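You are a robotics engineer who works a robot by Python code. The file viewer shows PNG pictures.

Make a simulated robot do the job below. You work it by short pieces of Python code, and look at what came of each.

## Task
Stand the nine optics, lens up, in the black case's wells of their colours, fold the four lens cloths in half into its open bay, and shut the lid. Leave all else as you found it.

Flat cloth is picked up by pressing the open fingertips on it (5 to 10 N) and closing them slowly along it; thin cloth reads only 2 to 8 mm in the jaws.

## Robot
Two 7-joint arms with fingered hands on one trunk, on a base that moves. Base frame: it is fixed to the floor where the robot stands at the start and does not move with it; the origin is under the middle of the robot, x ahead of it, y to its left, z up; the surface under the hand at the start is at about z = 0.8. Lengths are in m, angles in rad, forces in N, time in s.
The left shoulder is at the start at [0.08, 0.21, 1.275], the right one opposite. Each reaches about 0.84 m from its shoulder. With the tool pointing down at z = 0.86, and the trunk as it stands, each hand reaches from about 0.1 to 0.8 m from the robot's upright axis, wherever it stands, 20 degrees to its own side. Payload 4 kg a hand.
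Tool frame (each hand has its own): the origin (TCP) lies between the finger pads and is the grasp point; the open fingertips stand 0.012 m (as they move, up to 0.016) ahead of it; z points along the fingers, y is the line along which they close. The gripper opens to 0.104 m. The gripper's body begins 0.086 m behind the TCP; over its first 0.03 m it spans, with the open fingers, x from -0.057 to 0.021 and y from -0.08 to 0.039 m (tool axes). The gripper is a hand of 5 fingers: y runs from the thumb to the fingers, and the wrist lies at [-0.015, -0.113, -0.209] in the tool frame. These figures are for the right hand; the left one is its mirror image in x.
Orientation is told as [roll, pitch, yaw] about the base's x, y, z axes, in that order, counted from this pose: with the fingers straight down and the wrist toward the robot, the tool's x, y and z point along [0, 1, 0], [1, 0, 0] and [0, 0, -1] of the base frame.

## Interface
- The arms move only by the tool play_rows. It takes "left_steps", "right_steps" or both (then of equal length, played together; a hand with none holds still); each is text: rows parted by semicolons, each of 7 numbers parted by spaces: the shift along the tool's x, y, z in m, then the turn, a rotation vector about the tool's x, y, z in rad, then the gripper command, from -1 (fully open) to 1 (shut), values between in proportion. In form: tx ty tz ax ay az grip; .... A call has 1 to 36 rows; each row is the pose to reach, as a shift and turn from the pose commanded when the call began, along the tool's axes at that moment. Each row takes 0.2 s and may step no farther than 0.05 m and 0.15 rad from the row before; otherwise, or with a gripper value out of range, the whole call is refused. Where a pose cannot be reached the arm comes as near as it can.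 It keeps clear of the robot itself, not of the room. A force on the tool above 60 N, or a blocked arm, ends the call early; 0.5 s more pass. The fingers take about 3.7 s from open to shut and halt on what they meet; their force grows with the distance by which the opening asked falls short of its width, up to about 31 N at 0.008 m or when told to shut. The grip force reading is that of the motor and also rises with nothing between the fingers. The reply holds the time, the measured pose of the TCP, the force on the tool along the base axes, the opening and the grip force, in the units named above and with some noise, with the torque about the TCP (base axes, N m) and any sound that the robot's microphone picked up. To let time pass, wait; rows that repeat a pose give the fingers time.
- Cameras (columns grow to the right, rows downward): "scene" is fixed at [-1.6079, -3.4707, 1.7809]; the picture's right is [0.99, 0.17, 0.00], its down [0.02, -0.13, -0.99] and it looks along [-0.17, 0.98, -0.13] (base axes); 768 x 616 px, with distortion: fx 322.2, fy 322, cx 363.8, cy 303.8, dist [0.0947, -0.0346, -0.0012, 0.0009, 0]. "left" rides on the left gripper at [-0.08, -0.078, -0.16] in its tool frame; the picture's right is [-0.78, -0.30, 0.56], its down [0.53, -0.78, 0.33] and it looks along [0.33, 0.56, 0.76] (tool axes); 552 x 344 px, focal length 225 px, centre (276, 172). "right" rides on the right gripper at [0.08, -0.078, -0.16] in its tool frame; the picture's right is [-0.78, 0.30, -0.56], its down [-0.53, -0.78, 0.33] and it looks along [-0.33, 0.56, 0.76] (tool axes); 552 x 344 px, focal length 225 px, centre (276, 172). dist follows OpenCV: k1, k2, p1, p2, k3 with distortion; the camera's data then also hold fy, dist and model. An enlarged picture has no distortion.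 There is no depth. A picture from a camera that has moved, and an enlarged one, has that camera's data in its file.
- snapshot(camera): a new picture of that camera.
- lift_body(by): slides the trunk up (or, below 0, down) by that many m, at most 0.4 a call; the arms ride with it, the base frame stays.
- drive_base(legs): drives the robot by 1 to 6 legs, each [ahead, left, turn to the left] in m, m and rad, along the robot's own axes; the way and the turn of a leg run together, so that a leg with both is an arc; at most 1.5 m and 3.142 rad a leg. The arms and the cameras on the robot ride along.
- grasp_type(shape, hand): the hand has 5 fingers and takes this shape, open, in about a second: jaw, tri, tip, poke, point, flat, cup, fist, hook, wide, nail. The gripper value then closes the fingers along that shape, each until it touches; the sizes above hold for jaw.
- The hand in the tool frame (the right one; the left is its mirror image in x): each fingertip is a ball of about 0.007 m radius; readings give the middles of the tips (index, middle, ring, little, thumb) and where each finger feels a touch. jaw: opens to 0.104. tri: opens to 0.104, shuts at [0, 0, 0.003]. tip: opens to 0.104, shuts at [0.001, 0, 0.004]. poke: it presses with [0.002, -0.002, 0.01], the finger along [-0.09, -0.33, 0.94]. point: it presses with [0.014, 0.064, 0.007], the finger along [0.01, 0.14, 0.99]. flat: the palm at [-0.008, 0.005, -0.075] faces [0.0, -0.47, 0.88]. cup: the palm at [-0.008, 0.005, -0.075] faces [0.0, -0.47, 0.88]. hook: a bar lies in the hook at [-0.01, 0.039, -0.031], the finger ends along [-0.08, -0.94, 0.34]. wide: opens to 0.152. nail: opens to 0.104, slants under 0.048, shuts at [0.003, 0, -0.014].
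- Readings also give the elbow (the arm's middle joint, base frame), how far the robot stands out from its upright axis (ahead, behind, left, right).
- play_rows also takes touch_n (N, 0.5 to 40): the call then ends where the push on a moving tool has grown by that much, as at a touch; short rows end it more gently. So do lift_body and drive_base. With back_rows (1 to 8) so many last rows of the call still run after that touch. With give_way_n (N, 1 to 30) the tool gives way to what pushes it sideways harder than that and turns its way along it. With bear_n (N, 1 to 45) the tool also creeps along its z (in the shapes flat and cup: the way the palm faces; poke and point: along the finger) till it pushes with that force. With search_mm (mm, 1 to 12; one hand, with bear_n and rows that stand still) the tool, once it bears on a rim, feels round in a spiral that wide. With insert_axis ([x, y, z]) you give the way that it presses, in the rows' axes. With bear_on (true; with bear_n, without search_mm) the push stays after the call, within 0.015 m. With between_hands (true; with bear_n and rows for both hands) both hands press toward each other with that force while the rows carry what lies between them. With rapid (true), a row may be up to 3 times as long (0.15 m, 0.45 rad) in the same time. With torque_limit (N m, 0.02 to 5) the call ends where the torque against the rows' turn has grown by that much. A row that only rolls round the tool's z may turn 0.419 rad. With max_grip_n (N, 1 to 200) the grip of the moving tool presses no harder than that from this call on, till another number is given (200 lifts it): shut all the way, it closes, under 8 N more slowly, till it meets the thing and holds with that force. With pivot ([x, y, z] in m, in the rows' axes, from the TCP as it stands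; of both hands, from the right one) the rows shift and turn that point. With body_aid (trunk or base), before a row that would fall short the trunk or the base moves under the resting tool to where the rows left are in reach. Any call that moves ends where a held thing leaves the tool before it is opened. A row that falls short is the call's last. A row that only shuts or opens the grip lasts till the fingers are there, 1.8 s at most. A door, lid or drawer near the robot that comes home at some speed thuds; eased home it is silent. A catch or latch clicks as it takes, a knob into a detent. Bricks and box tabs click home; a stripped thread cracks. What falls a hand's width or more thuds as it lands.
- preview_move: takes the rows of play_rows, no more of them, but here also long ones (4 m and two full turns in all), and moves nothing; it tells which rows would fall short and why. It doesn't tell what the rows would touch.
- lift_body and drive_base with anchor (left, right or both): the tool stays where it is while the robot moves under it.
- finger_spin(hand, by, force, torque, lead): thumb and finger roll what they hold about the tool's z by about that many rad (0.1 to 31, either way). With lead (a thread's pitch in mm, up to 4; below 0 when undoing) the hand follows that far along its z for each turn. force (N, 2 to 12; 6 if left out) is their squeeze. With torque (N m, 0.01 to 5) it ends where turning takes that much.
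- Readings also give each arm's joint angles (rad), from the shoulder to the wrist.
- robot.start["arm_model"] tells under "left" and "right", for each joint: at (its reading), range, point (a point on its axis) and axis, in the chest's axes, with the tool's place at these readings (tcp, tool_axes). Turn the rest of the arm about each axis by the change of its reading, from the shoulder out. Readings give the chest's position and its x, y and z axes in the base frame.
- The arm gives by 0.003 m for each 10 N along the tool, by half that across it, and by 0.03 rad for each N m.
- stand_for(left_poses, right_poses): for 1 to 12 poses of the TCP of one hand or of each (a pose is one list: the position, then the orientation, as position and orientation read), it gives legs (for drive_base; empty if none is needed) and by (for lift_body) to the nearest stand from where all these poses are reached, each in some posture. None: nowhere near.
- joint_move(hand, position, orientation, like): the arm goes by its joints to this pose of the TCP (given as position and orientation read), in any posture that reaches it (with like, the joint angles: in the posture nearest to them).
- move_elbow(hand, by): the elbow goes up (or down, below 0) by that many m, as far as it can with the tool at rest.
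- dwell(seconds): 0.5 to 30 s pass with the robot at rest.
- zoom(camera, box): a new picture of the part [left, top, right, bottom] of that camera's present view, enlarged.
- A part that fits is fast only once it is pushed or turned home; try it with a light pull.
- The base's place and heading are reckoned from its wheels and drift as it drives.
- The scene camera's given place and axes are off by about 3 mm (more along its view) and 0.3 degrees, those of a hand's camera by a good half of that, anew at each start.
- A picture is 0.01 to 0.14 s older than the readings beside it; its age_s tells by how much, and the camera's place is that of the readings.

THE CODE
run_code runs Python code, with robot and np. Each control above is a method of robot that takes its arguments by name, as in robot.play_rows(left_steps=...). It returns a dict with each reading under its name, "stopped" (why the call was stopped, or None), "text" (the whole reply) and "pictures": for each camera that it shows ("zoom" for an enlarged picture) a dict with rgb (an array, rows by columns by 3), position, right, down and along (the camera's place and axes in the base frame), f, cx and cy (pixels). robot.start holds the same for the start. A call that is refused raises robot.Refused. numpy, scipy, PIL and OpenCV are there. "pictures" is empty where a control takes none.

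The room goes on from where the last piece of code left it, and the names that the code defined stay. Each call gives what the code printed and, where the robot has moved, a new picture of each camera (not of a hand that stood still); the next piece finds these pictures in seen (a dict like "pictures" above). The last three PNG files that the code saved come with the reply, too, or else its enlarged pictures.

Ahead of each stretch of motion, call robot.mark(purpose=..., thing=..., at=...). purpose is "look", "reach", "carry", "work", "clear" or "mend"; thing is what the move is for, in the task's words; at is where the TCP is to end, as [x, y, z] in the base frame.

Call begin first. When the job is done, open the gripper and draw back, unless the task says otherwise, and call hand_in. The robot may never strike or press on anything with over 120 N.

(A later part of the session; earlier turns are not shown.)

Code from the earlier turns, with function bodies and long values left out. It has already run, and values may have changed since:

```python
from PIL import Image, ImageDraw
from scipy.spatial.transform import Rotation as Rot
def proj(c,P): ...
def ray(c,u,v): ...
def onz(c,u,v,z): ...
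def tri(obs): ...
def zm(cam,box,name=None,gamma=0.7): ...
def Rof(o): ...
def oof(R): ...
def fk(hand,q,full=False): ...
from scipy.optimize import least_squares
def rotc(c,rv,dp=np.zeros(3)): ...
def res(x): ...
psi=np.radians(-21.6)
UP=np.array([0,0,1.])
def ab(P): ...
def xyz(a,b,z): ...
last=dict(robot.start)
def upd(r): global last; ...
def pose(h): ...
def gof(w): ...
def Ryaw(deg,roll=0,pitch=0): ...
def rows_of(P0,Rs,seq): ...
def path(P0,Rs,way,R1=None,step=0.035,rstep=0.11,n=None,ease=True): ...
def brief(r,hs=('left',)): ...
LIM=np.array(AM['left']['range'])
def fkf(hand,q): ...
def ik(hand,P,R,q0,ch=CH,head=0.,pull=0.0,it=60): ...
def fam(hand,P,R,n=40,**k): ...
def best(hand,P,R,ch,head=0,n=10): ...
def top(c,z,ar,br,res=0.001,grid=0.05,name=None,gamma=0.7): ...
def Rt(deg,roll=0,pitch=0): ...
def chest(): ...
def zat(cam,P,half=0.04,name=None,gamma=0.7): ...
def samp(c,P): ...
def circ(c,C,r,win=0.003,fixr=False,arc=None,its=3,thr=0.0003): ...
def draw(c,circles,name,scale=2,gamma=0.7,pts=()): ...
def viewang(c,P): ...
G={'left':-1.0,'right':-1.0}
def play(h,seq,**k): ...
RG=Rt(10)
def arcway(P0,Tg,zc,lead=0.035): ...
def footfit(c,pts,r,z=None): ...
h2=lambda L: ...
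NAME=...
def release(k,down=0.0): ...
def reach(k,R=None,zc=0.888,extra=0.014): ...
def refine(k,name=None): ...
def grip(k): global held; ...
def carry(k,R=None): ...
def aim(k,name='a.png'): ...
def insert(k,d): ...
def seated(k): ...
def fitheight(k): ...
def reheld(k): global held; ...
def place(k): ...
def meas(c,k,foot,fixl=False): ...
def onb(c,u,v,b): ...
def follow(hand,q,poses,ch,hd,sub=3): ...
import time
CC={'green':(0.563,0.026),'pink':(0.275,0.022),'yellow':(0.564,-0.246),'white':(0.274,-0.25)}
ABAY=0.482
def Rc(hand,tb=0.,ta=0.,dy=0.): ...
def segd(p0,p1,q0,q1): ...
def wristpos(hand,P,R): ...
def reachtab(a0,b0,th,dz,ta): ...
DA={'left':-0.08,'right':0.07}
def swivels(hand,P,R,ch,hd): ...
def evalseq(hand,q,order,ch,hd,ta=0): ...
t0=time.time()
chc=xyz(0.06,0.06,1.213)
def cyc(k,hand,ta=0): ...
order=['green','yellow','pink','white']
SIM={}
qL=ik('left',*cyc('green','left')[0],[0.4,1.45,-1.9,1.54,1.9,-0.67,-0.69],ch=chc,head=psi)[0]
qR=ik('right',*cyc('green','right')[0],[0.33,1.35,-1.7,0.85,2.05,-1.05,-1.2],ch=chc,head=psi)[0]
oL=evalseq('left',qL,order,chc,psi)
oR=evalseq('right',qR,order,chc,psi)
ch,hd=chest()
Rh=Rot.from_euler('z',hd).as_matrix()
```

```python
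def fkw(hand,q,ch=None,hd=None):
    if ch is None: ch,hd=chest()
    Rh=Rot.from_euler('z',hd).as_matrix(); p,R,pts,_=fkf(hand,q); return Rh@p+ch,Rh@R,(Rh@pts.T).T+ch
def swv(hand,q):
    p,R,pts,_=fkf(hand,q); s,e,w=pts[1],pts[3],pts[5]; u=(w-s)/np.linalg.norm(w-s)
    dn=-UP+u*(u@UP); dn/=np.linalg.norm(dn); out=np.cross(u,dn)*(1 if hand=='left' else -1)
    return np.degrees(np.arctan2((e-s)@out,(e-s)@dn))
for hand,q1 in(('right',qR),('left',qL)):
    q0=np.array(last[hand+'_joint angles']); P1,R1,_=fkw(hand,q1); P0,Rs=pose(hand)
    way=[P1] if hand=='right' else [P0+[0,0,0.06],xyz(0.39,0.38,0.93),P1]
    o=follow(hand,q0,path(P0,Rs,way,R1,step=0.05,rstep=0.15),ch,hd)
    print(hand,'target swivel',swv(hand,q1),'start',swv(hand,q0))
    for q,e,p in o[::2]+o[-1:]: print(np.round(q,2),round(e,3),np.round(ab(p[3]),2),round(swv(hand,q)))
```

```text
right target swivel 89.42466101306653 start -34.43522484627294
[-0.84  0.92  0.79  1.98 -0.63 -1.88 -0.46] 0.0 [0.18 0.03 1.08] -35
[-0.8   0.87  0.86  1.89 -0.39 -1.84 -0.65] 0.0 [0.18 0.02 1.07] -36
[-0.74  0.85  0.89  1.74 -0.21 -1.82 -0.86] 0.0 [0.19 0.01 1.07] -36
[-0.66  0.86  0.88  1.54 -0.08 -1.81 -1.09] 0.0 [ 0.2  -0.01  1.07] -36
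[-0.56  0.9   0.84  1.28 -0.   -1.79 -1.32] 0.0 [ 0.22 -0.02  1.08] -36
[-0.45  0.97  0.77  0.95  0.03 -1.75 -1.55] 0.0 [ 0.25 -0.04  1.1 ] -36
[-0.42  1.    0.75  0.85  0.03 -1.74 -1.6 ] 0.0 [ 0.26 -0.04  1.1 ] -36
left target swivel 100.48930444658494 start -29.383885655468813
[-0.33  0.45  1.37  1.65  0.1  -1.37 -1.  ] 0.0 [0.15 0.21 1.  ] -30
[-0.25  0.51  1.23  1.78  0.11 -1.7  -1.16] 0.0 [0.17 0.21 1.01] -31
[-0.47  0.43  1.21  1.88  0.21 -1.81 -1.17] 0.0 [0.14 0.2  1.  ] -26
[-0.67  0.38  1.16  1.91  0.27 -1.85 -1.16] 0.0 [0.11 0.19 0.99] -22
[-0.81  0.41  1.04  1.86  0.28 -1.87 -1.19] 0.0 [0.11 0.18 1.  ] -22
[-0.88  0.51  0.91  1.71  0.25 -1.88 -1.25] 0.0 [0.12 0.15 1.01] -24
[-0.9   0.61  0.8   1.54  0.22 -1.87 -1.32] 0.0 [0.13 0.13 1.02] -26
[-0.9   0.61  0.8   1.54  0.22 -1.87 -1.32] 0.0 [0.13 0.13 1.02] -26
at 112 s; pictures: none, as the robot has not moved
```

```python
def iksw(hand,P,R,sw,q0,ch=None,hd=None):
    if ch is None: ch,hd=chest()
    def f(q):
        p,r,_=fkw(hand,q,ch,hd); return np.r_[p-P,0.3*Rot.from_matrix(r@R.T).as_rotvec(),0.1*np.radians(swv(hand,q)-sw)]
    s=least_squares(f,np.clip(q0,LIM[:,0]+0.03,LIM[:,1]-0.03),bounds=(LIM[:,0]+0.02,LIM[:,1]-0.02)); return s.x,np.linalg.norm(s.fun)
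def sweep(hand,q0,q1):
    for u in np.linspace(0,1,5):
        p,R,pts=fkw(hand,q0+(q1-q0)*u); print('  ',np.round(ab(p),2),np.round(ab(R[:,2]),2),'elb',np.round(ab(pts[3]),2),'wr',np.round(ab(pts[5]),2))
q0R=np.array(last['right_joint angles']); q0L=ik('left',xyz(0.395,0.44,0.91),RG,np.array(last['left_joint angles']),ch=ch,head=hd)[0]
mR,e=iksw('right',xyz(0.49,-0.07,1.01),Rt(40),25,(q0R+qR)/2); print(mR,e); sweep('right',q0R,mR); sweep('right',mR,qR)
mL,e=iksw('left',xyz(0.39,0.25,0.93),Rt(-35),35,(q0L+qL)/2); print(mL,e); sweep('left',q0L,mL); sweep('left',mL,qL)
```

```text
[ 0.5032  0.7059 -0.7002  1.6527  0.7182 -1.5433 -0.2632] 2.1608641403218913e-09
   [ 0.43 -0.08  1.12] [ 0.  0. -1.] elb [0.18 0.03 1.09] wr [ 0.32 -0.09  1.32]
   [ 0.5  -0.08  1.16] [ 0.25 -0.08 -0.96] elb [ 0.23 -0.04  1.07] wr [ 0.34 -0.1   1.34]
   [ 0.53 -0.07  1.16] [ 0.33 -0.12 -0.94] elb [ 0.24 -0.12  1.06] wr [ 0.37 -0.11  1.33]
   [ 0.53 -0.07  1.1 ] [ 0.24 -0.1  -0.97] elb [ 0.23 -0.19  1.05] wr [ 0.39 -0.12  1.29]
   [ 0.49 -0.07  1.01] [-0. -0. -1.] elb [ 0.19 -0.25  1.04] wr [ 0.41 -0.15  1.22]
   [ 0.49 -0.07  1.01] [-0. -0. -1.] elb [ 0.19 -0.25  1.04] wr [ 0.41 -0.15  1.22]
   [0.48 0.   0.99] [-0.03 -0.01 -1.  ] elb [ 0.23 -0.26  1.07] wr [ 0.45 -0.1   1.2 ]
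   [0.47 0.04 0.96] [-0.08 -0.02 -1.  ] elb [ 0.26 -0.27  1.11] wr [ 0.48 -0.07  1.17]
   [0.48 0.04 0.94] [-0.08 -0.01 -1.  ] elb [ 0.29 -0.27  1.16] wr [ 0.52 -0.07  1.15]
   [0.54 0.02 0.94] [ 0. -0. -1.] elb [ 0.31 -0.26  1.21] wr [ 0.55 -0.09  1.15]
[ 1.4019  0.5399 -1.4956  1.9487  0.766  -1.3137 -0.2902] 2.6948256296826418e-11
   [0.4  0.44 0.91] [-0. -0. -1.] elb [0.15 0.19 1.01] wr [0.28 0.44 1.12]
   [0.49 0.44 1.04] [ 0.3   0.13 -0.94] elb [0.17 0.25 1.  ] wr [0.31 0.43 1.2 ]
   [0.52 0.39 1.09] [ 0.42  0.18 -0.89] elb [0.16 0.33 1.  ] wr [0.33 0.39 1.24]
   [0.49 0.32 1.04] [ 0.32  0.13 -0.94] elb [0.11 0.39 1.01] wr [0.33 0.36 1.21]
   [0.39 0.25 0.93] [-0. -0. -1.] elb [0.05 0.42 1.02] wr [0.31 0.33 1.14]
   [0.39 0.25 0.93] [-0. -0. -1.] elb [0.05 0.42 1.02] wr [0.31 0.33 1.14]
   [0.38 0.18 0.92] [-0.02 -0.02 -1.  ] elb [0.11 0.47 1.06] wr [0.34 0.28 1.13]
   [0.37 0.12 0.91] [-0.06 -0.01 -1.  ] elb [0.18 0.48 1.12] wr [0.36 0.24 1.12]
   [0.37 0.08 0.92] [-0.06  0.   -1.  ] elb [0.25 0.46 1.18] wr [0.38 0.19 1.13]
   [0.39 0.02 0.94] [-0. -0. -1.] elb [0.31 0.4  1.25] wr [0.4  0.14 1.15]
at 112 s; pictures: none, as the robot has not moved
```

```python
P0,Rs=pose('left'); Pm=xyz(0.395,0.44,0.91)
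robot.mark(purpose="clear",thing=NAME['purple'],at=list(Pm))
r=play('left',[(P,R,G['left'] if i<2 else -0.4) for i,(P,R) in enumerate(path(P0,Rs,[P0+[0,0,0.04],Pm],RG,step=0.025))]); brief(r)
PRt,RRt,_=fkw('right',qR); PLt,RLt,_=fkw('left',qL)
robot.mark(purpose="reach",thing="green lens cloth",at=list(xyz(0.633,0.026,0.812)))
def jm(hand,q):
    P,R,_=fkw(hand,q); r=upd(robot.joint_move(hand=hand,position=[float(x) for x in P],orientation=[float(x) for x in oof(R)],like=[float(x) for x in q])); brief(r,(hand,)); return r
jm('right',mR); jm('right',qR)
robot.mark(purpose="reach",thing="green lens cloth",at=list(xyz(0.483,0.026,0.812)))
r=upd(robot.grasp_type(shape='jaw',hand='left')); G['left']=-1.0
jm('left',mL); jm('left',qL)
```

```text
t 113.6 stopped: None
left [0.5294 0.2631 0.91  ] [ 0.002 -0.002 -0.199] F [0.0, 0.6, -1.2] gap 0.071 gf 0.1 q [-0.49, 0.473, 1.4, 1.852, -0.007, -1.461, -0.824] elb [0.208, 0.118, 1.007]
t 117.3 stopped: None
right [ 0.4296 -0.2454  1.0103] [0.    0.002 0.321] F [1.1, -1.2, -1.1] gap 0.1037 gf 0.1 q [0.483, 0.696, -0.672, 1.665, 0.703, -1.562, -0.269] elb [0.088, -0.302, 1.035]
t 119.6 stopped: None
right [ 0.5076 -0.1771  0.9426] [ 0.003 -0.002  1.19 ] F [2.1, -2.0, -2.2] gap 0.1037 gf 0.1 q [0.323, 1.311, -1.567, 0.869, 1.976, -1.108, -1.204] elb [0.189, -0.36, 1.198]
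t 125.9 stopped: None
left [0.4551 0.0876 0.9311] [-0.003  0.    -0.983] F [1.7, -0.4, -0.2] gap 0.0987 gf 0.0 q [1.407, 0.511, -1.475, 1.965, 0.75, -1.339, -0.302] elb [0.195, 0.367, 1.012]
t 128.9 stopped: None
left [ 0.3686 -0.1218  0.9416] [ 0.002  0.004 -1.949] F [1.6, -1.4, 0.7] gap 0.0987 gf 0.1 q [0.429, 1.438, -1.878, 1.555, 1.806, -0.695, -0.62] elb [0.434, 0.266, 1.24]
at 129 s; pictures: scene, right, left
```

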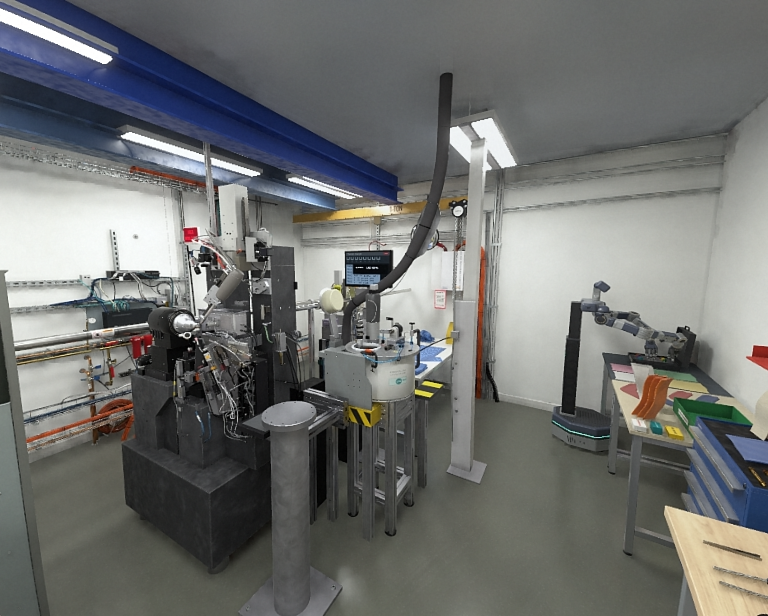

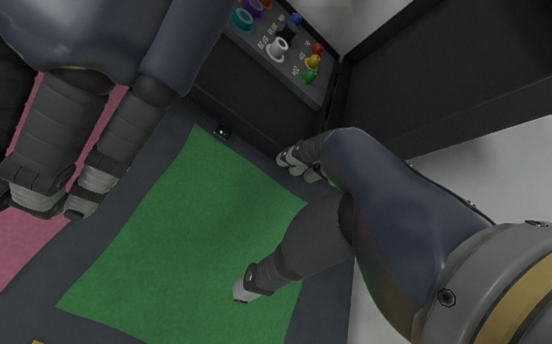

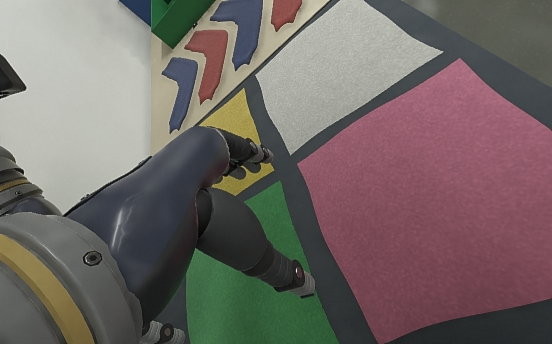

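```python
S4=dict(seen)
def corr(c,hand,R=None):
    if R is None: R=pose(hand)[1]
    o=dict(c); o['position']=c['position']+R@CAL[hand][:3]
    Rr=R@Rot.from_rotvec(CAL[hand][3:]).as_matrix()@R.T
    for k in('right','down','along'): o[k]=Rr@c[k]
    return o
CAL={'left':np.array([-0.001,-0.0035,0.0028,0,0,0]),'right':np.zeros(6)}
RL4=pose('left')[1]; RR4=pose('right')[1]
top(corr(S4['left'],'left'),0.801,(0.1,0.75),(-0.42,0.22),res=0.0008,name='a.png')
top(S4['right'],0.801,(0.1,0.75),(-0.42,0.22),res=0.0008,name='b.png')
Zs=zm('scene',[595,295,695,375],'c.png')
```

```text
at 129 s; pictures: a.png, b.png, c.png
```

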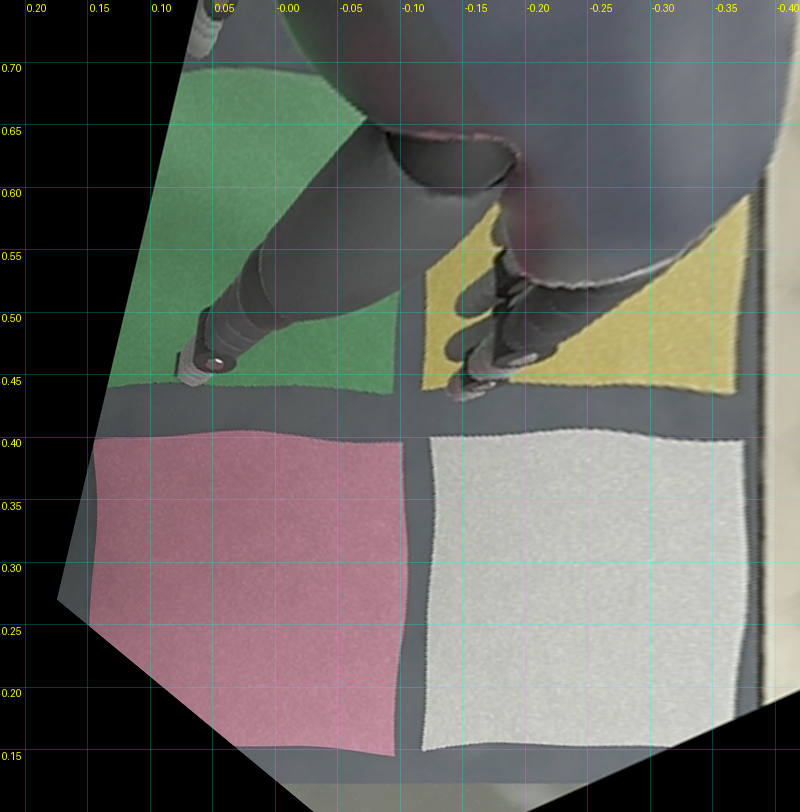

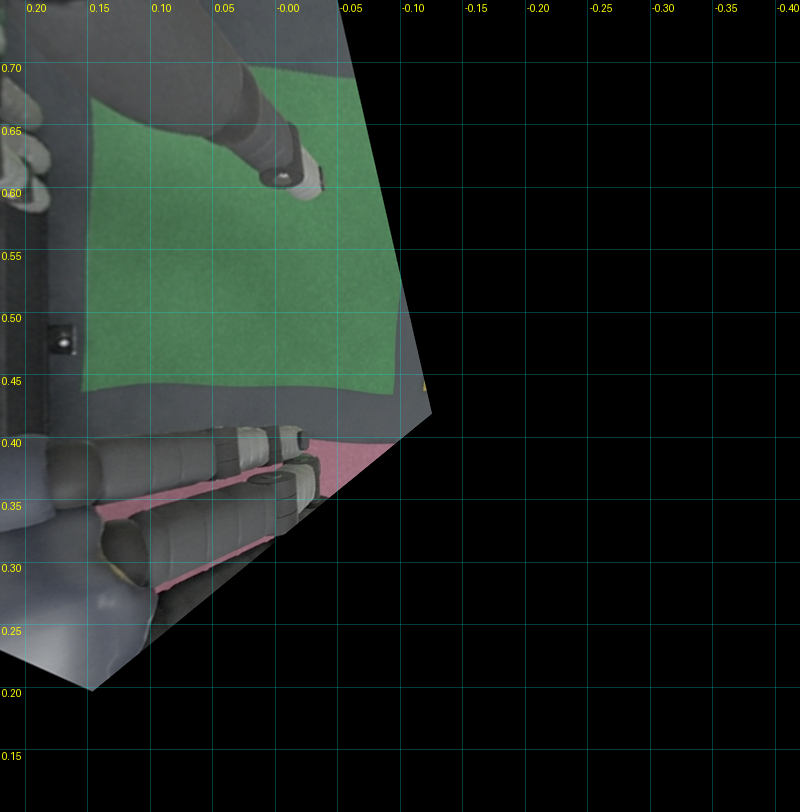

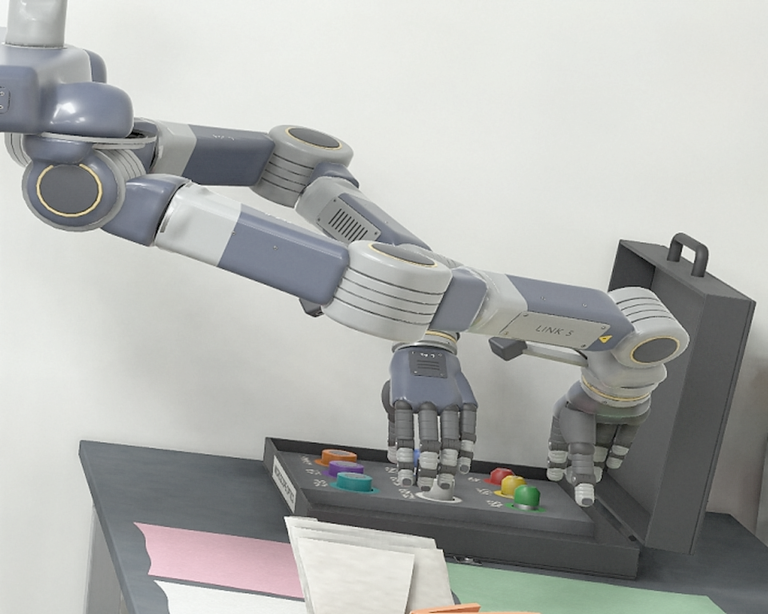

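```python
robot.mark(purpose="reach",thing="green lens cloth",at=list(xyz(0.563,0.026,0.812)))
r=upd(robot.drive_base(legs=[[0.095,0.005,0.0]])); print(r['stopped'],r['robot x, y, heading'])
r=upd(robot.lift_body(by=-0.06)); brief(r,('left','right')); print(ab(np.array(r['chest position'])),ab(pose('left')[0]),ab(pose('right')[0]))
def snap(h): return corr(robot.snapshot(camera=h)['pictures'][h],h)
cL,cR=snap('left'),snap('right')
top(cL,0.801,(0.3,0.75),(-0.42,0.22),res=0.0008,name='a.png')
top(cR,0.801,(0.3,0.75),(-0.22,0.42),res=0.0008,name='b.png')
```

```text
None [0.0759, 0.036, -0.385]
t 132.1 stopped: None
left [ 0.4562 -0.153   0.8822] [-0.002  0.    -1.953] F [2.9, -1.8, -1.2] gap 0.0987 gf 0.0 q [0.433, 1.433, -1.873, 1.557, 1.806, -0.698, -0.621] elb [0.523, 0.236, 1.179]
right [ 0.5962 -0.208   0.883 ] [ 0.004 -0.002  1.189] F [2.2, 0.0, -2.6] gap 0.1037 gf 0.1 q [0.326, 1.314, -1.567, 0.878, 1.974, -1.107, -1.197] elb [0.277, -0.392, 1.138]
[0.059  0.0615 1.214 ] [0.4805 0.0257 0.8822] [0.6309 0.0261 0.883 ]
at 132 s; pictures: scene, right, left, a.png, b.png
```

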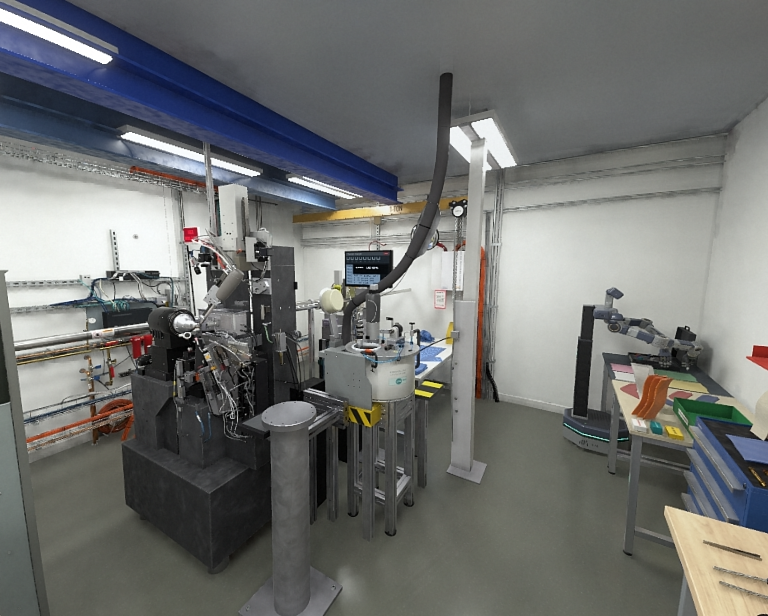

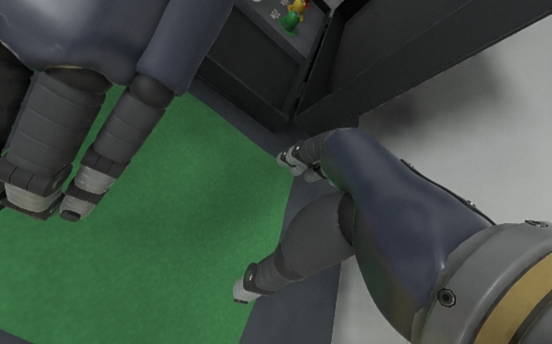

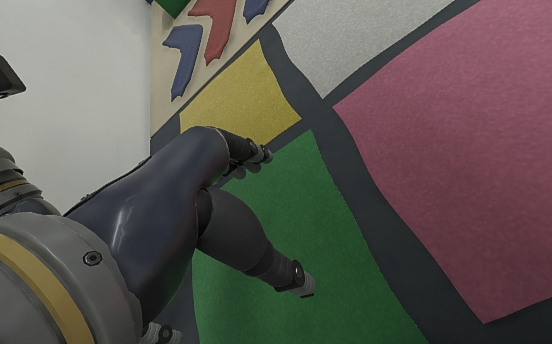

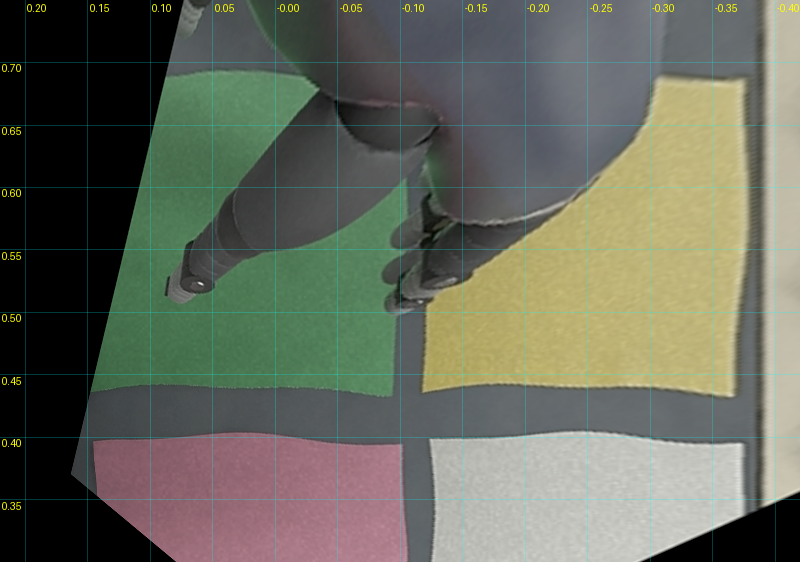

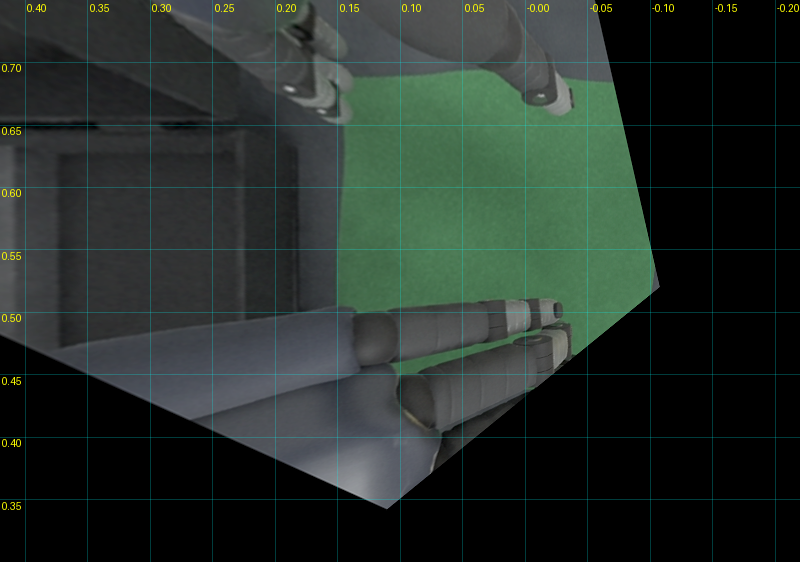

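```python
HS=('left','right')
def steps2(sq): return {h+'_steps':rows_of(*pose(h),sq[h]) for h in HS}
def play2(sq,check=True,**k):
    st=steps2(sq)
    if check:
        pv=robot.preview_move(**st)['text']
        if 'fall short' in pv: print(pv); raise RuntimeError('falls short')
    r=upd(robot.play_rows(**st,**k))
    for h in HS: G[h]=sq[h][-1][2]
    return r
def b2(r):
    print('t',r['t'],'stopped:',r['stopped'])
    for h in HS: print(' ',h,ab(np.array(r[h+'_position'])),np.array(r[h+'_orientation']),'F',r.get(h+'_mean force',r[h+'_ft_force']),'gap',r[h+'_finger_gap'],'gf',r[h+'_grasp_force'],'touch',[None if t is None else 1 for t in r.get(h+'_touch',[])],'elb',np.round(ab(np.array(r[h+'_elbow'])),2))
RP={h:Rc(h)@Rot.from_rotvec([-0.02,0,0]).as_matrix() for h in HS}
MID={'green':{'left':(0.478,0.028),'right':(0.637,0.022)},'yellow':{'left':(0.479,-0.244),'right':(0.637,-0.25)},'pink':{'left':(0.19,0.026),'right':(0.349,0.02)},'white':{'left':(0.19,-0.245),'right':(0.349,-0.252)}}
GO=gof(0.05)
sq={}
for h in HS:
    P0,Rs=pose(h); Tg=xyz(*MID['green'][h],0.817)
    sq[h]=[(P,R,GO) for P,R in path(P0,Rs,[Tg+[0,0,0.03],Tg],RP[h],n=9)]
r=play2(sq); b2(r); print(r['left_fingertips'],r['right_fingertips'])
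robot.mark(purpose="work",thing="green lens cloth",at=list(xyz(0.56,0.025,0.811)))
r=play2({h:[(*pose(h),GO)]*5 for h in HS},check=False,bear_n=7); b2(r); print(r['text'])
```

```text
t 134.3 stopped: None
  left [0.4784 0.0288 0.816 ] [ 0.003 -0.016 -1.951] F [1.6, -1.7, -0.6] gap 0.0495 gf 0.1 touch [] elb [0.39 0.41 1.14]
  right [0.6372 0.0214 0.8158] [ 0.002 -0.019  1.189] F [0.9, -0.9, -3.2] gap 0.0499 gf 0.0 touch [] elb [ 0.4  -0.24  1.1 ]
[[-0.0058, 0.0328, 0.004], [0.0115, 0.0323, 0.0036], [0.0274, 0.0332, -0.001], [0.0435, 0.0352, -0.0113], [0.0002, -0.0334, 0.0032]] [[0.0056, 0.0319, 0.0045], [-0.0106, 0.0315, 0.0032], [-0.0272, 0.0329, -0.0001], [-0.0423, 0.0353, -0.0126], [0.0, -0.0328, 0.0034]]
t 135.5 stopped: None
  left [0.4784 0.0279 0.8131] [ 0.    -0.016 -1.95 ] F [2.42, -2.06, 5.38] gap 0.0499 gf 0.0 touch [None, None, None, None, 1] elb [0.39 0.41 1.13]
  right [0.6373 0.0225 0.812 ] [-0.002 -0.011  1.187] F [0.35, -1.2, 4.91] gap 0.0511 gf 0.0 touch [None, None, None, None, 1] elb [ 0.4  -0.24  1.1 ]
t: 135.5
left_position: [0.4551, -0.1502, 0.8131]
left_orientation: [0.0, -0.016, -1.95]
left_ft_force: [1.8, -1.5, 8.0]
left_mean force: [2.42, -2.06, 5.38]
left_torque: [0.84, 0.16, -0.29]
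left_finger_gap: 0.0499
left_grasp_force: 0.0
left_shape: jaw
left_fingertips: [[-0.0058, 0.0328, 0.004], [0.0115, 0.0323, 0.0036], [0.0274, 0.0332, -0.001], [0.0435, 0.0352, -0.0113], [0.0002, -0.0334, 0.0032]]
left_touch: [-, -, -, -, [-0.0045, -0.037, 0.0116]]
left_joint angles: [0.426, 1.262, -1.943, 1.438, 1.758, -0.616, -0.745]
left_elbow: [0.514, 0.233, 1.131]
right_position: [0.6008, -0.2137, 0.812]
right_orientation: [-0.002, -0.011, 1.187]
right_ft_force: [0.6, -1.1, 7.0]
right_mean force: [0.35, -1.2, 4.91]
right_torque: [-0.22, 0.31, -0.09]
right_finger_gap: 0.0511
right_grasp_force: 0.0
right_shape: jaw
right_fingertips: [[0.0056, 0.0319, 0.0045], [-0.0106, 0.0315, 0.0032], [-0.0272, 0.0329, -0.0001], [-0.0423, 0.0353, -0.0126], [0.0002, -0.0342, 0.0027]]
right_touch: [-, -, -, -, [0.0045, -0.0379, 0.0125]]
right_joint angles: [0.243, 1.175, -1.524, 0.665, 1.955, -1.072, -1.382]
right_elbow: [0.282, -0.366, 1.098]
left joints allow a turn about the tool's z of: [2.443, -0.175]
right joints allow a turn about the tool's z of: [0.698, -0.349]
trunk travel left (down, up): [-0.589, 0.251]
robot x, y, heading: [0.0758, 0.036, -0.385]
stands out: [0.64, 0.27, 0.42, 0.36]
chest position: [0.0754, 0.0366, 1.2152]
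chest axes: [[0.9276, -0.3735, -0.0011], [0.3735, 0.9276, -0.0001], [0.001, -0.0003, 1.0]]
at 136 s; pictures: scene, right, left
```

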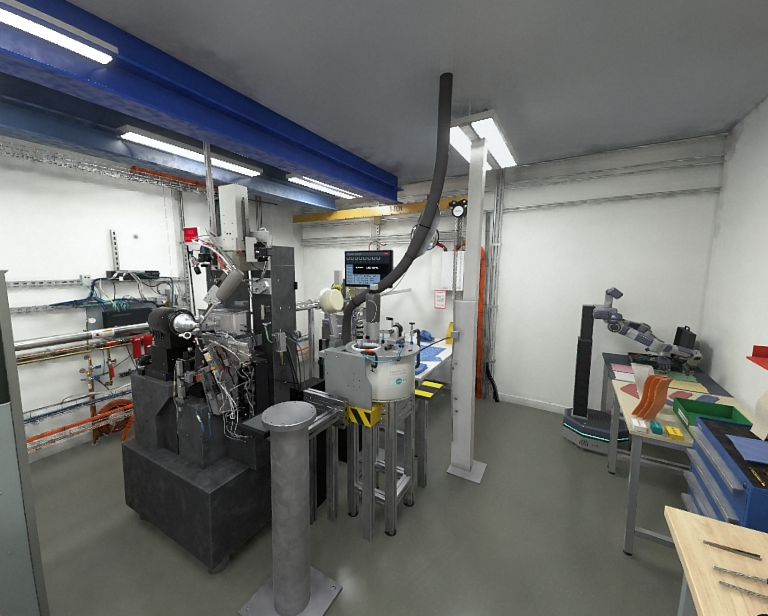

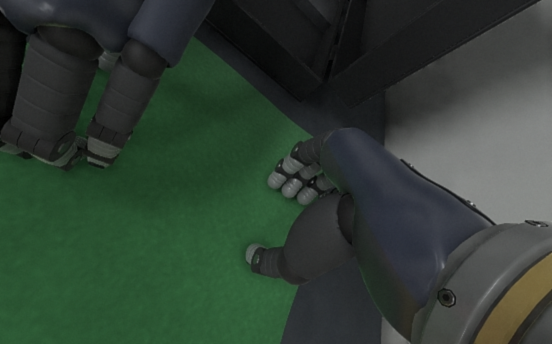

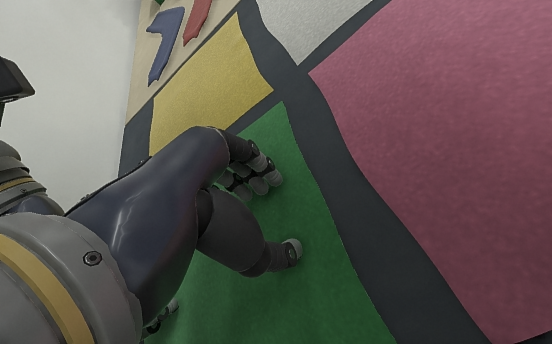

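```python
def rel2(rows,**k):
    s='; '.join(' '.join('%.5f'%v for v in row) for row in rows)
    r=upd(robot.play_rows(left_steps=s,right_steps=s,**k))
    for h in HS: G[h]=rows[-1][6]
    return r
r=rel2([[0,0,0,0.02,0,0,GO]]+[[0,0,0,0.04,0,0,GO]]*3,bear_n=7); b2(r)
for h in HS: print(r[h+'_touch'],r[h+'_fingertips'],r[h+'_ft_force'])
```

```text
t 136.8 stopped: None
  left [0.4784 0.0275 0.8131] [ 0.002  0.007 -1.946] F [2.19, -0.99, 4.81] gap 0.0499 gf 0.0 touch [] elb [0.4  0.4  1.14]
  right [0.6378 0.0234 0.8122] [-0.004  0.01   1.194] F [0.58, -1.46, 6.74] gap 0.0491 gf 0.2 touch [1, None, None, None, None] elb [ 0.4  -0.23  1.1 ]
Traceback (most recent call last):
  File "code50", line 8, in <module>
    for h in HS: print(r[h+'_touch'],r[h+'_fingertips'],r[h+'_ft_force'])
                       ~^^^^^^^^^^^^
KeyError: 'left_touch'
at 137 s; pictures: scene
```

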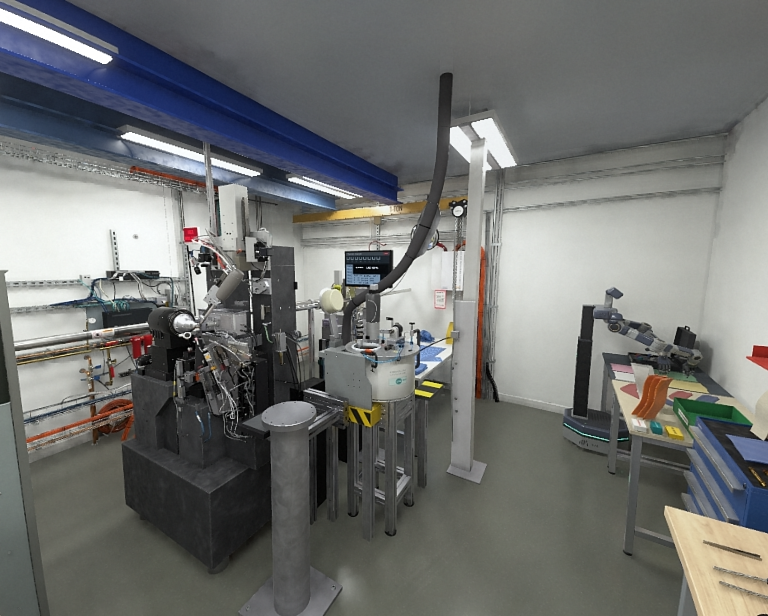

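```python
r=rel2([[0,0,0,0,0,0,GO]]*4,bear_n=10); b2(r)
for h in HS: print(r.get(h+'_touch'),r[h+'_fingertips'],r[h+'_ft_force'],r[h+'_torque'])
```

```text
t 138.1 stopped: None
  left [0.4784 0.0273 0.813 ] [ 0.003  0.002 -1.946] F [1.88, 0.35, 9.99] gap 0.0499 gf 0.1 touch [] elb [0.39 0.4  1.14]
  right [0.6376 0.0233 0.8124] [-0.005  0.007  1.192] F [0.34, -1.43, 9.17] gap 0.0495 gf 0.0 touch [1, None, None, None, None] elb [ 0.4  -0.23  1.1 ]
None [[-0.0058, 0.0328, 0.004], [0.0111, 0.0314, 0.004], [0.0274, 0.0332, -0.001], [0.0435, 0.0352, -0.0113], [0.0002, -0.0334, 0.0032]] [1.3, 0.4, 10.8] [0.17, -0.01, -0.12]
[[0.0096, 0.0327, 0.0119], None, None, None, None] [[0.0058, 0.031, 0.0044], [-0.0108, 0.0318, 0.004], [-0.0272, 0.0329, -0.0001], [-0.0423, 0.0353, -0.0126], [0.0004, -0.0329, 0.003]] [-0.6, -1.7, 8.9] [0.42, -0.19, -0.14]
at 138 s; pictures: scene
```

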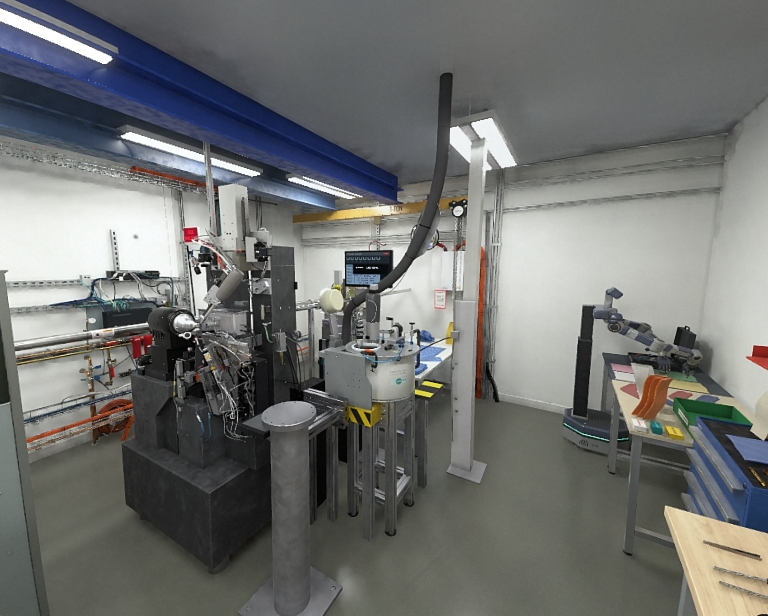

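```python
rows=[[0,0,0,0,0,0,gof(w)] for w in np.linspace(0.05,0,11)[1:]]+[[0,0,0,0,0,0,1.0]]
r=rel2(rows,bear_n=9,max_grip_n=200); b2(r)
for h in HS: print(r.get(h+'_touch'),r[h+'_fingertips'],r[h+'_ft_force'])
zm('left',[170,110,400,300],'a.png'); zm('right',[150,110,380,300],'b.png'); zm('scene',[640,350,700,398],'c.png');
```

```text
t 140.2 stopped: stopped in row 4 (left hand): the held thing left the tool; the commanded pose is now the measured one
  left [0.4789 0.0243 0.812 ] [ 0.    -0.002 -1.944] F [1.17, -3.15, 8.16] gap 0.0207 gf 22.7 touch [] elb [0.4  0.4  1.13]
  right [0.6383 0.0262 0.8108] [0.    0.003 1.192] F [2.99, 2.84, 8.7] gap 0.0195 gf 20.0 touch [] elb [ 0.4  -0.23  1.1 ]
None [[-0.0059, 0.0133, 0.0018], [0.0108, 0.0172, 0.0023], [0.0266, 0.0172, 0.0004], [0.0421, 0.0197, -0.0123], [-0.0019, 0.0008, -0.0028]] [0.5, -2.7, -1.0]
None [[0.0058, 0.0135, 0.0024], [-0.0103, 0.015, 0.001], [-0.0266, 0.0182, -0.0001], [-0.0432, 0.0207, -0.0122], [0.0018, 0.0038, -0.0038]] [0.9, -1.4, -2.6]
at 141 s; pictures: scene, right, left, a.png, b.png, c.png
```

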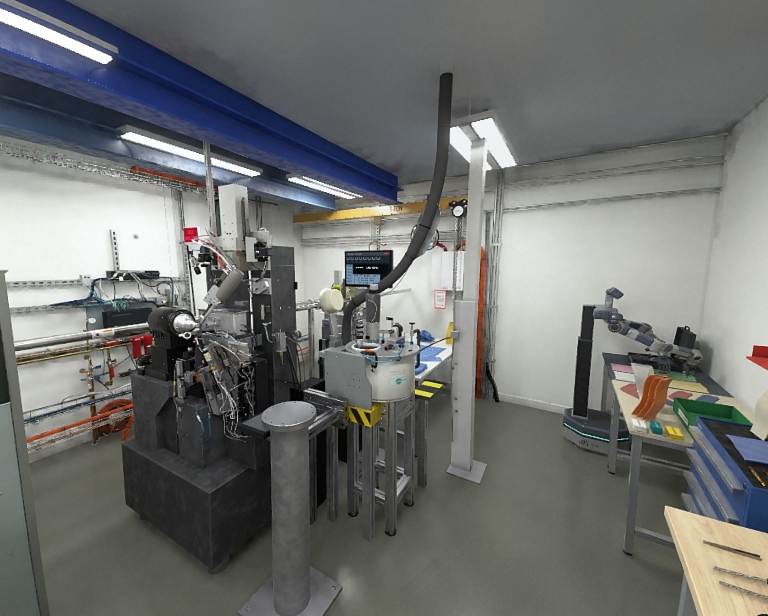

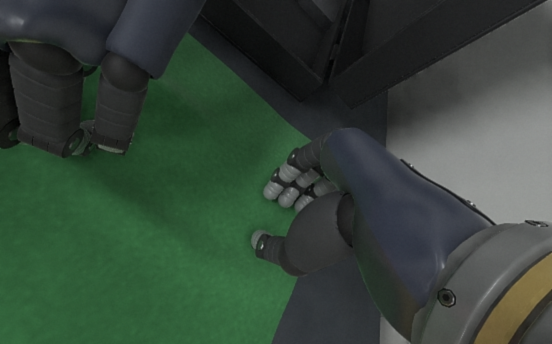

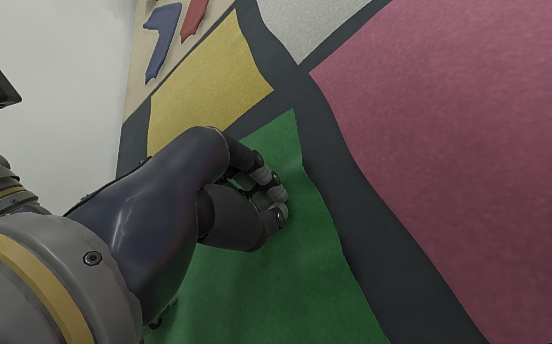

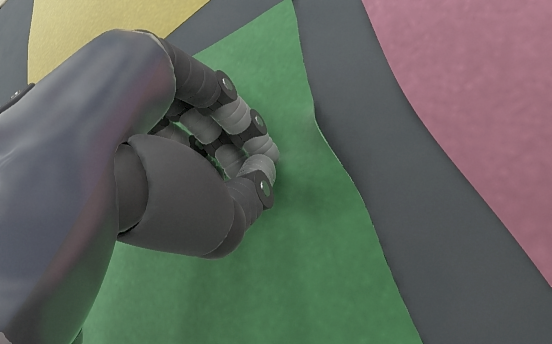

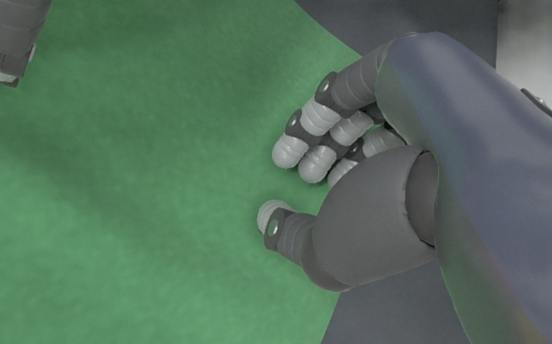

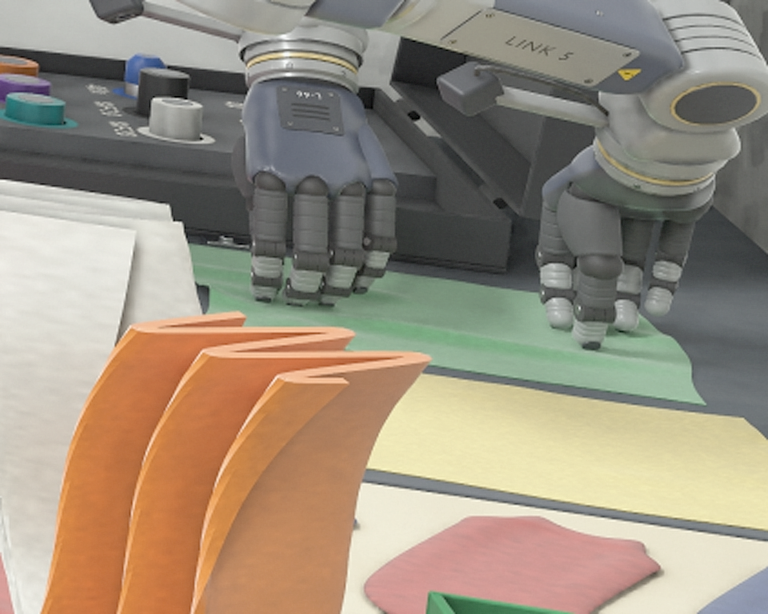

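```python
print(r['text'])
a_=zm('left',[215,140,345,260]); b_=zm('right',[205,150,335,270]); 
draw(a_,[],'a.png'); draw(b_,[],'b.png')
cL,cR=snap('left'),snap('right')
I1=top(cL,0.801,(0.38,0.75),(-0.16,0.22),res=0.0007); I2=top(cR,0.801,(0.38,0.75),(-0.16,0.22),res=0.0007)
def side(ims,name):
    Wd=sum(i.width for i in ims); I=Image.new('RGB',(Wd,max(i.height for i in ims))); x=0
    for i in ims: I.paste(i,(x,0)); x+=i.width
    I.save(name)
side([I1,I2],'c.png')
```

```text
t: 140.2
left_position: [0.4542, -0.1537, 0.812]
left_orientation: [0.0, -0.002, -1.944]
left_ft_force: [0.5, -2.7, -1.0]
left_mean force: [1.17, -3.15, 8.16]
left_torque: [0.51, -0.05, -0.29]
left_finger_gap: 0.0207
left_grasp_force: 22.7
left_shape: jaw
left_fingertips: [[-0.0059, 0.0133, 0.0018], [0.0108, 0.0172, 0.0023], [0.0266, 0.0172, 0.0004], [0.0421, 0.0197, -0.0123], [-0.0019, 0.0008, -0.0028]]
left_joint angles: [0.407, 1.272, -1.948, 1.445, 1.73, -0.611, -0.696]
left_elbow: [0.515, 0.227, 1.134]
right_position: [0.6031, -0.2106, 0.8108]
right_orientation: [0.0, 0.003, 1.192]
right_ft_force: [0.9, -1.4, -2.6]
right_mean force: [2.99, 2.84, 8.7]
right_torque: [0.28, 0.15, -0.14]
right_finger_gap: 0.0195
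right_grasp_force: 20.0
right_shape: jaw
right_fingertips: [[0.0058, 0.0135, 0.0024], [-0.0103, 0.015, 0.001], [-0.0266, 0.0182, -0.0001], [-0.0432, 0.0207, -0.0122], [0.0018, 0.0038, -0.0038]]
right_joint angles: [0.23, 1.176, -1.522, 0.668, 1.937, -1.072, -1.367]
right_elbow: [0.285, -0.363, 1.099]
left joints allow a turn about the tool's z of: [2.094, -0.175]
right joints allow a turn about the tool's z of: [0.524, -0.349]
trunk travel left (down, up): [-0.59, 0.25]
robot x, y, heading: [0.0759, 0.036, -0.385]
stands out: [0.65, 0.27, 0.41, 0.36]
chest position: [0.078, 0.0353, 1.2148]
chest axes: [[0.9276, -0.3736, -0.0036], [0.3736, 0.9276, 0.0001], [0.0033, -0.0014, 1.0]]
stopped in row 4 (left hand): the held thing left the tool; the commanded pose is now the measured one
at 142 s; pictures: a.png, b.png, c.png
```

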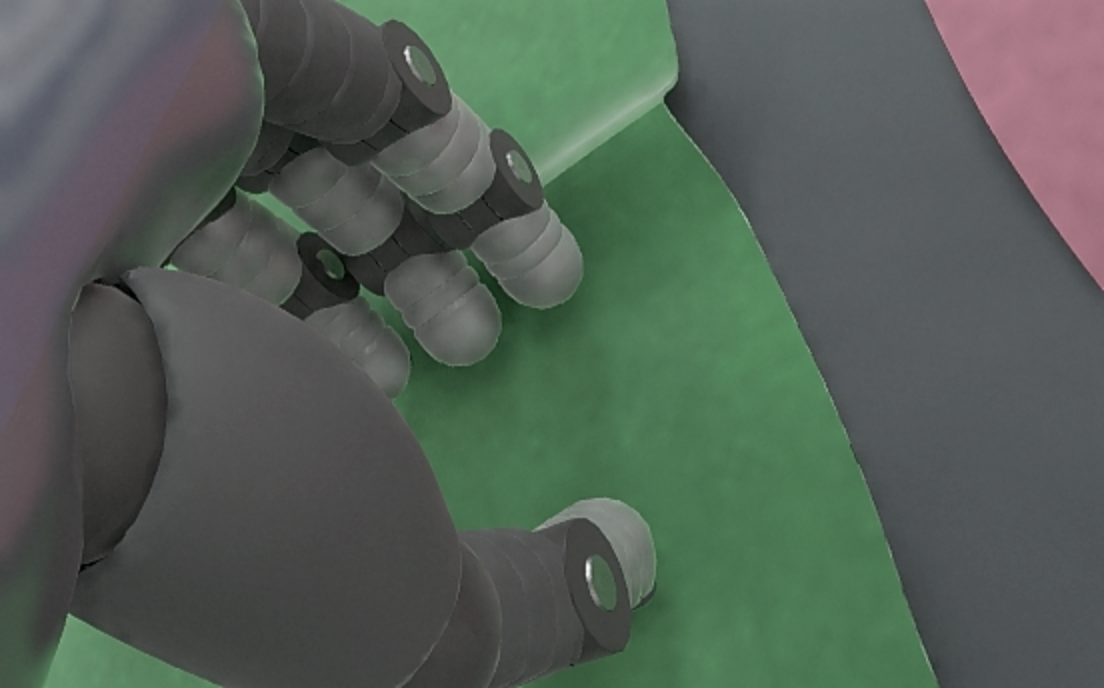

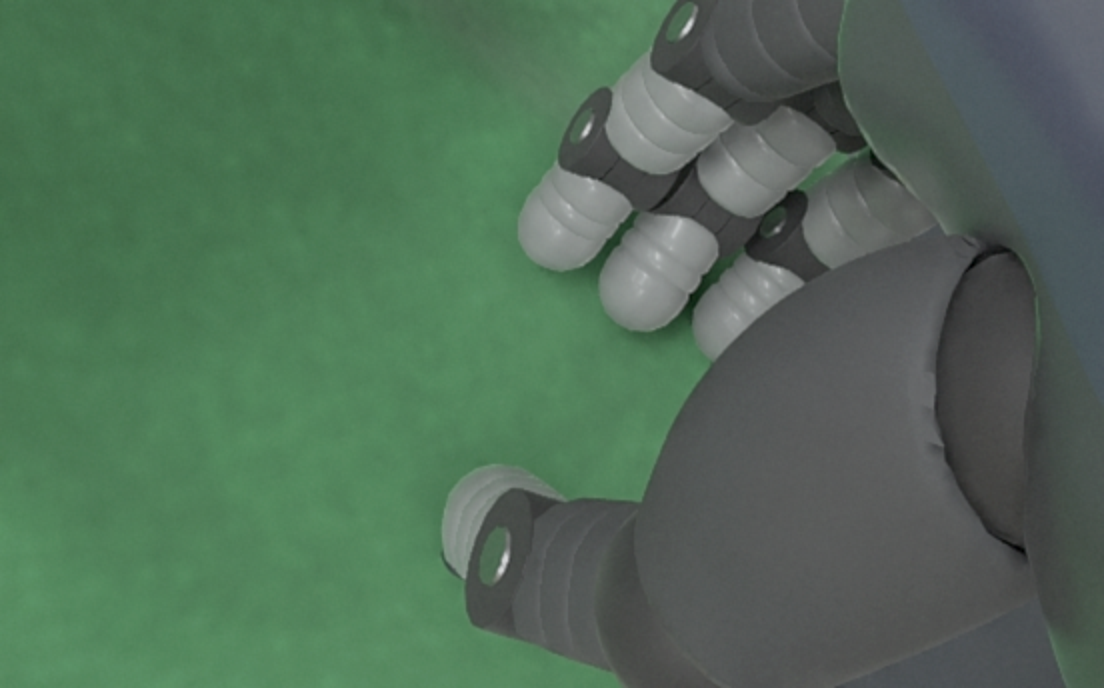

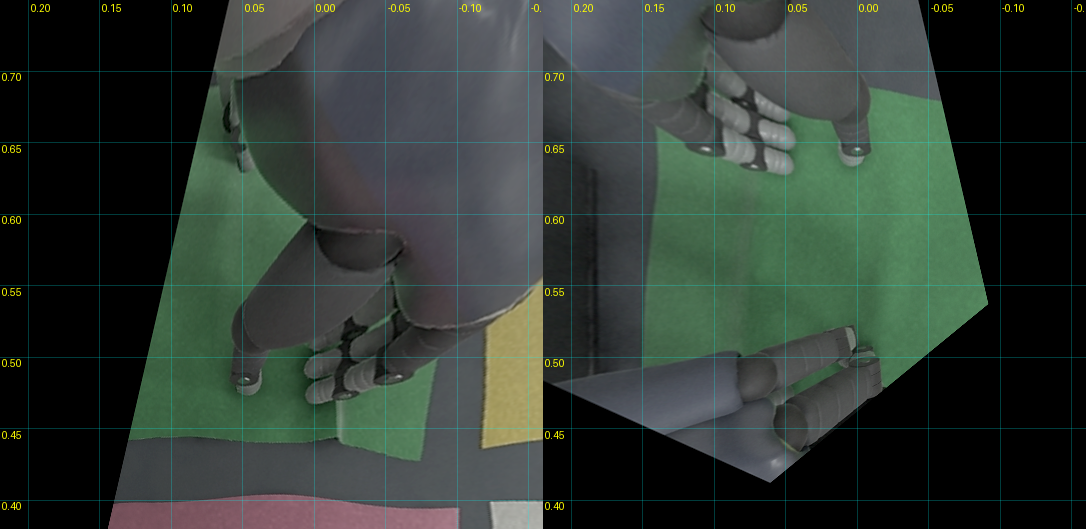

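```python
robot.mark(purpose="mend",thing="green lens cloth",at=list(xyz(0.56,0.025,0.835)))
RP={h:Rc(h) for h in HS}
GO=gof(0.08); sq={}
for h in HS:
    P0,Rs=pose(h); Tg=xyz(*MID['green'][h],0.836)
    sq[h]=[(P,R,gof(0.03) if i<1 else GO) for i,(P,R) in enumerate(path(P0,Rs,[Tg],RP[h],n=4))]+[(Tg,RP[h],GO)]
r=play2(sq); b2(r); print(r['left_fingertips'],r['right_fingertips'])
def look2(ar=(0.38,0.75),br=(-0.16,0.22),z=0.802,name='c.png',res=0.0007):
    global cL,cR
    cL,cR=snap('left'),snap('right'); side([top(cL,z,ar,br,res=res),top(cR,z,ar,br,res=res)],name)
a_=zm('left',[205,130,345,300]); b_=zm('right',[205,130,345,300]); side([draw(a_,[],None,1),draw(b_,[],None,1)],'a.png')
zm('scene',[640,350,700,398],'b.png'); look2()
```

```text
t 142.8 stopped: None
  left [0.4778 0.0283 0.8362] [ 0.    -0.002 -1.944] F [0.4, -1.5, -0.7] gap 0.0788 gf 0.0 touch [] elb [0.4  0.41 1.15]
  right [0.637  0.0219 0.8363] [-0.002  0.005  1.192] F [1.3, 0.2, -1.8] gap 0.0807 gf 0.1 touch [] elb [ 0.4  -0.25  1.11]
[[-0.0063, 0.0471, 0.0044], [0.011, 0.0467, 0.0043], [0.0278, 0.047, -0.0005], [0.0427, 0.0478, -0.0148], [-0.0001, -0.0473, 0.0025]] [[0.0052, 0.0467, 0.0044], [-0.0116, 0.0474, 0.0043], [-0.0263, 0.047, 0.0016], [-0.0435, 0.0489, -0.0152], [-0.0003, -0.0479, 0.0029]]
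at 143 s; pictures: scene, right, left, a.png, b.png, c.png
```

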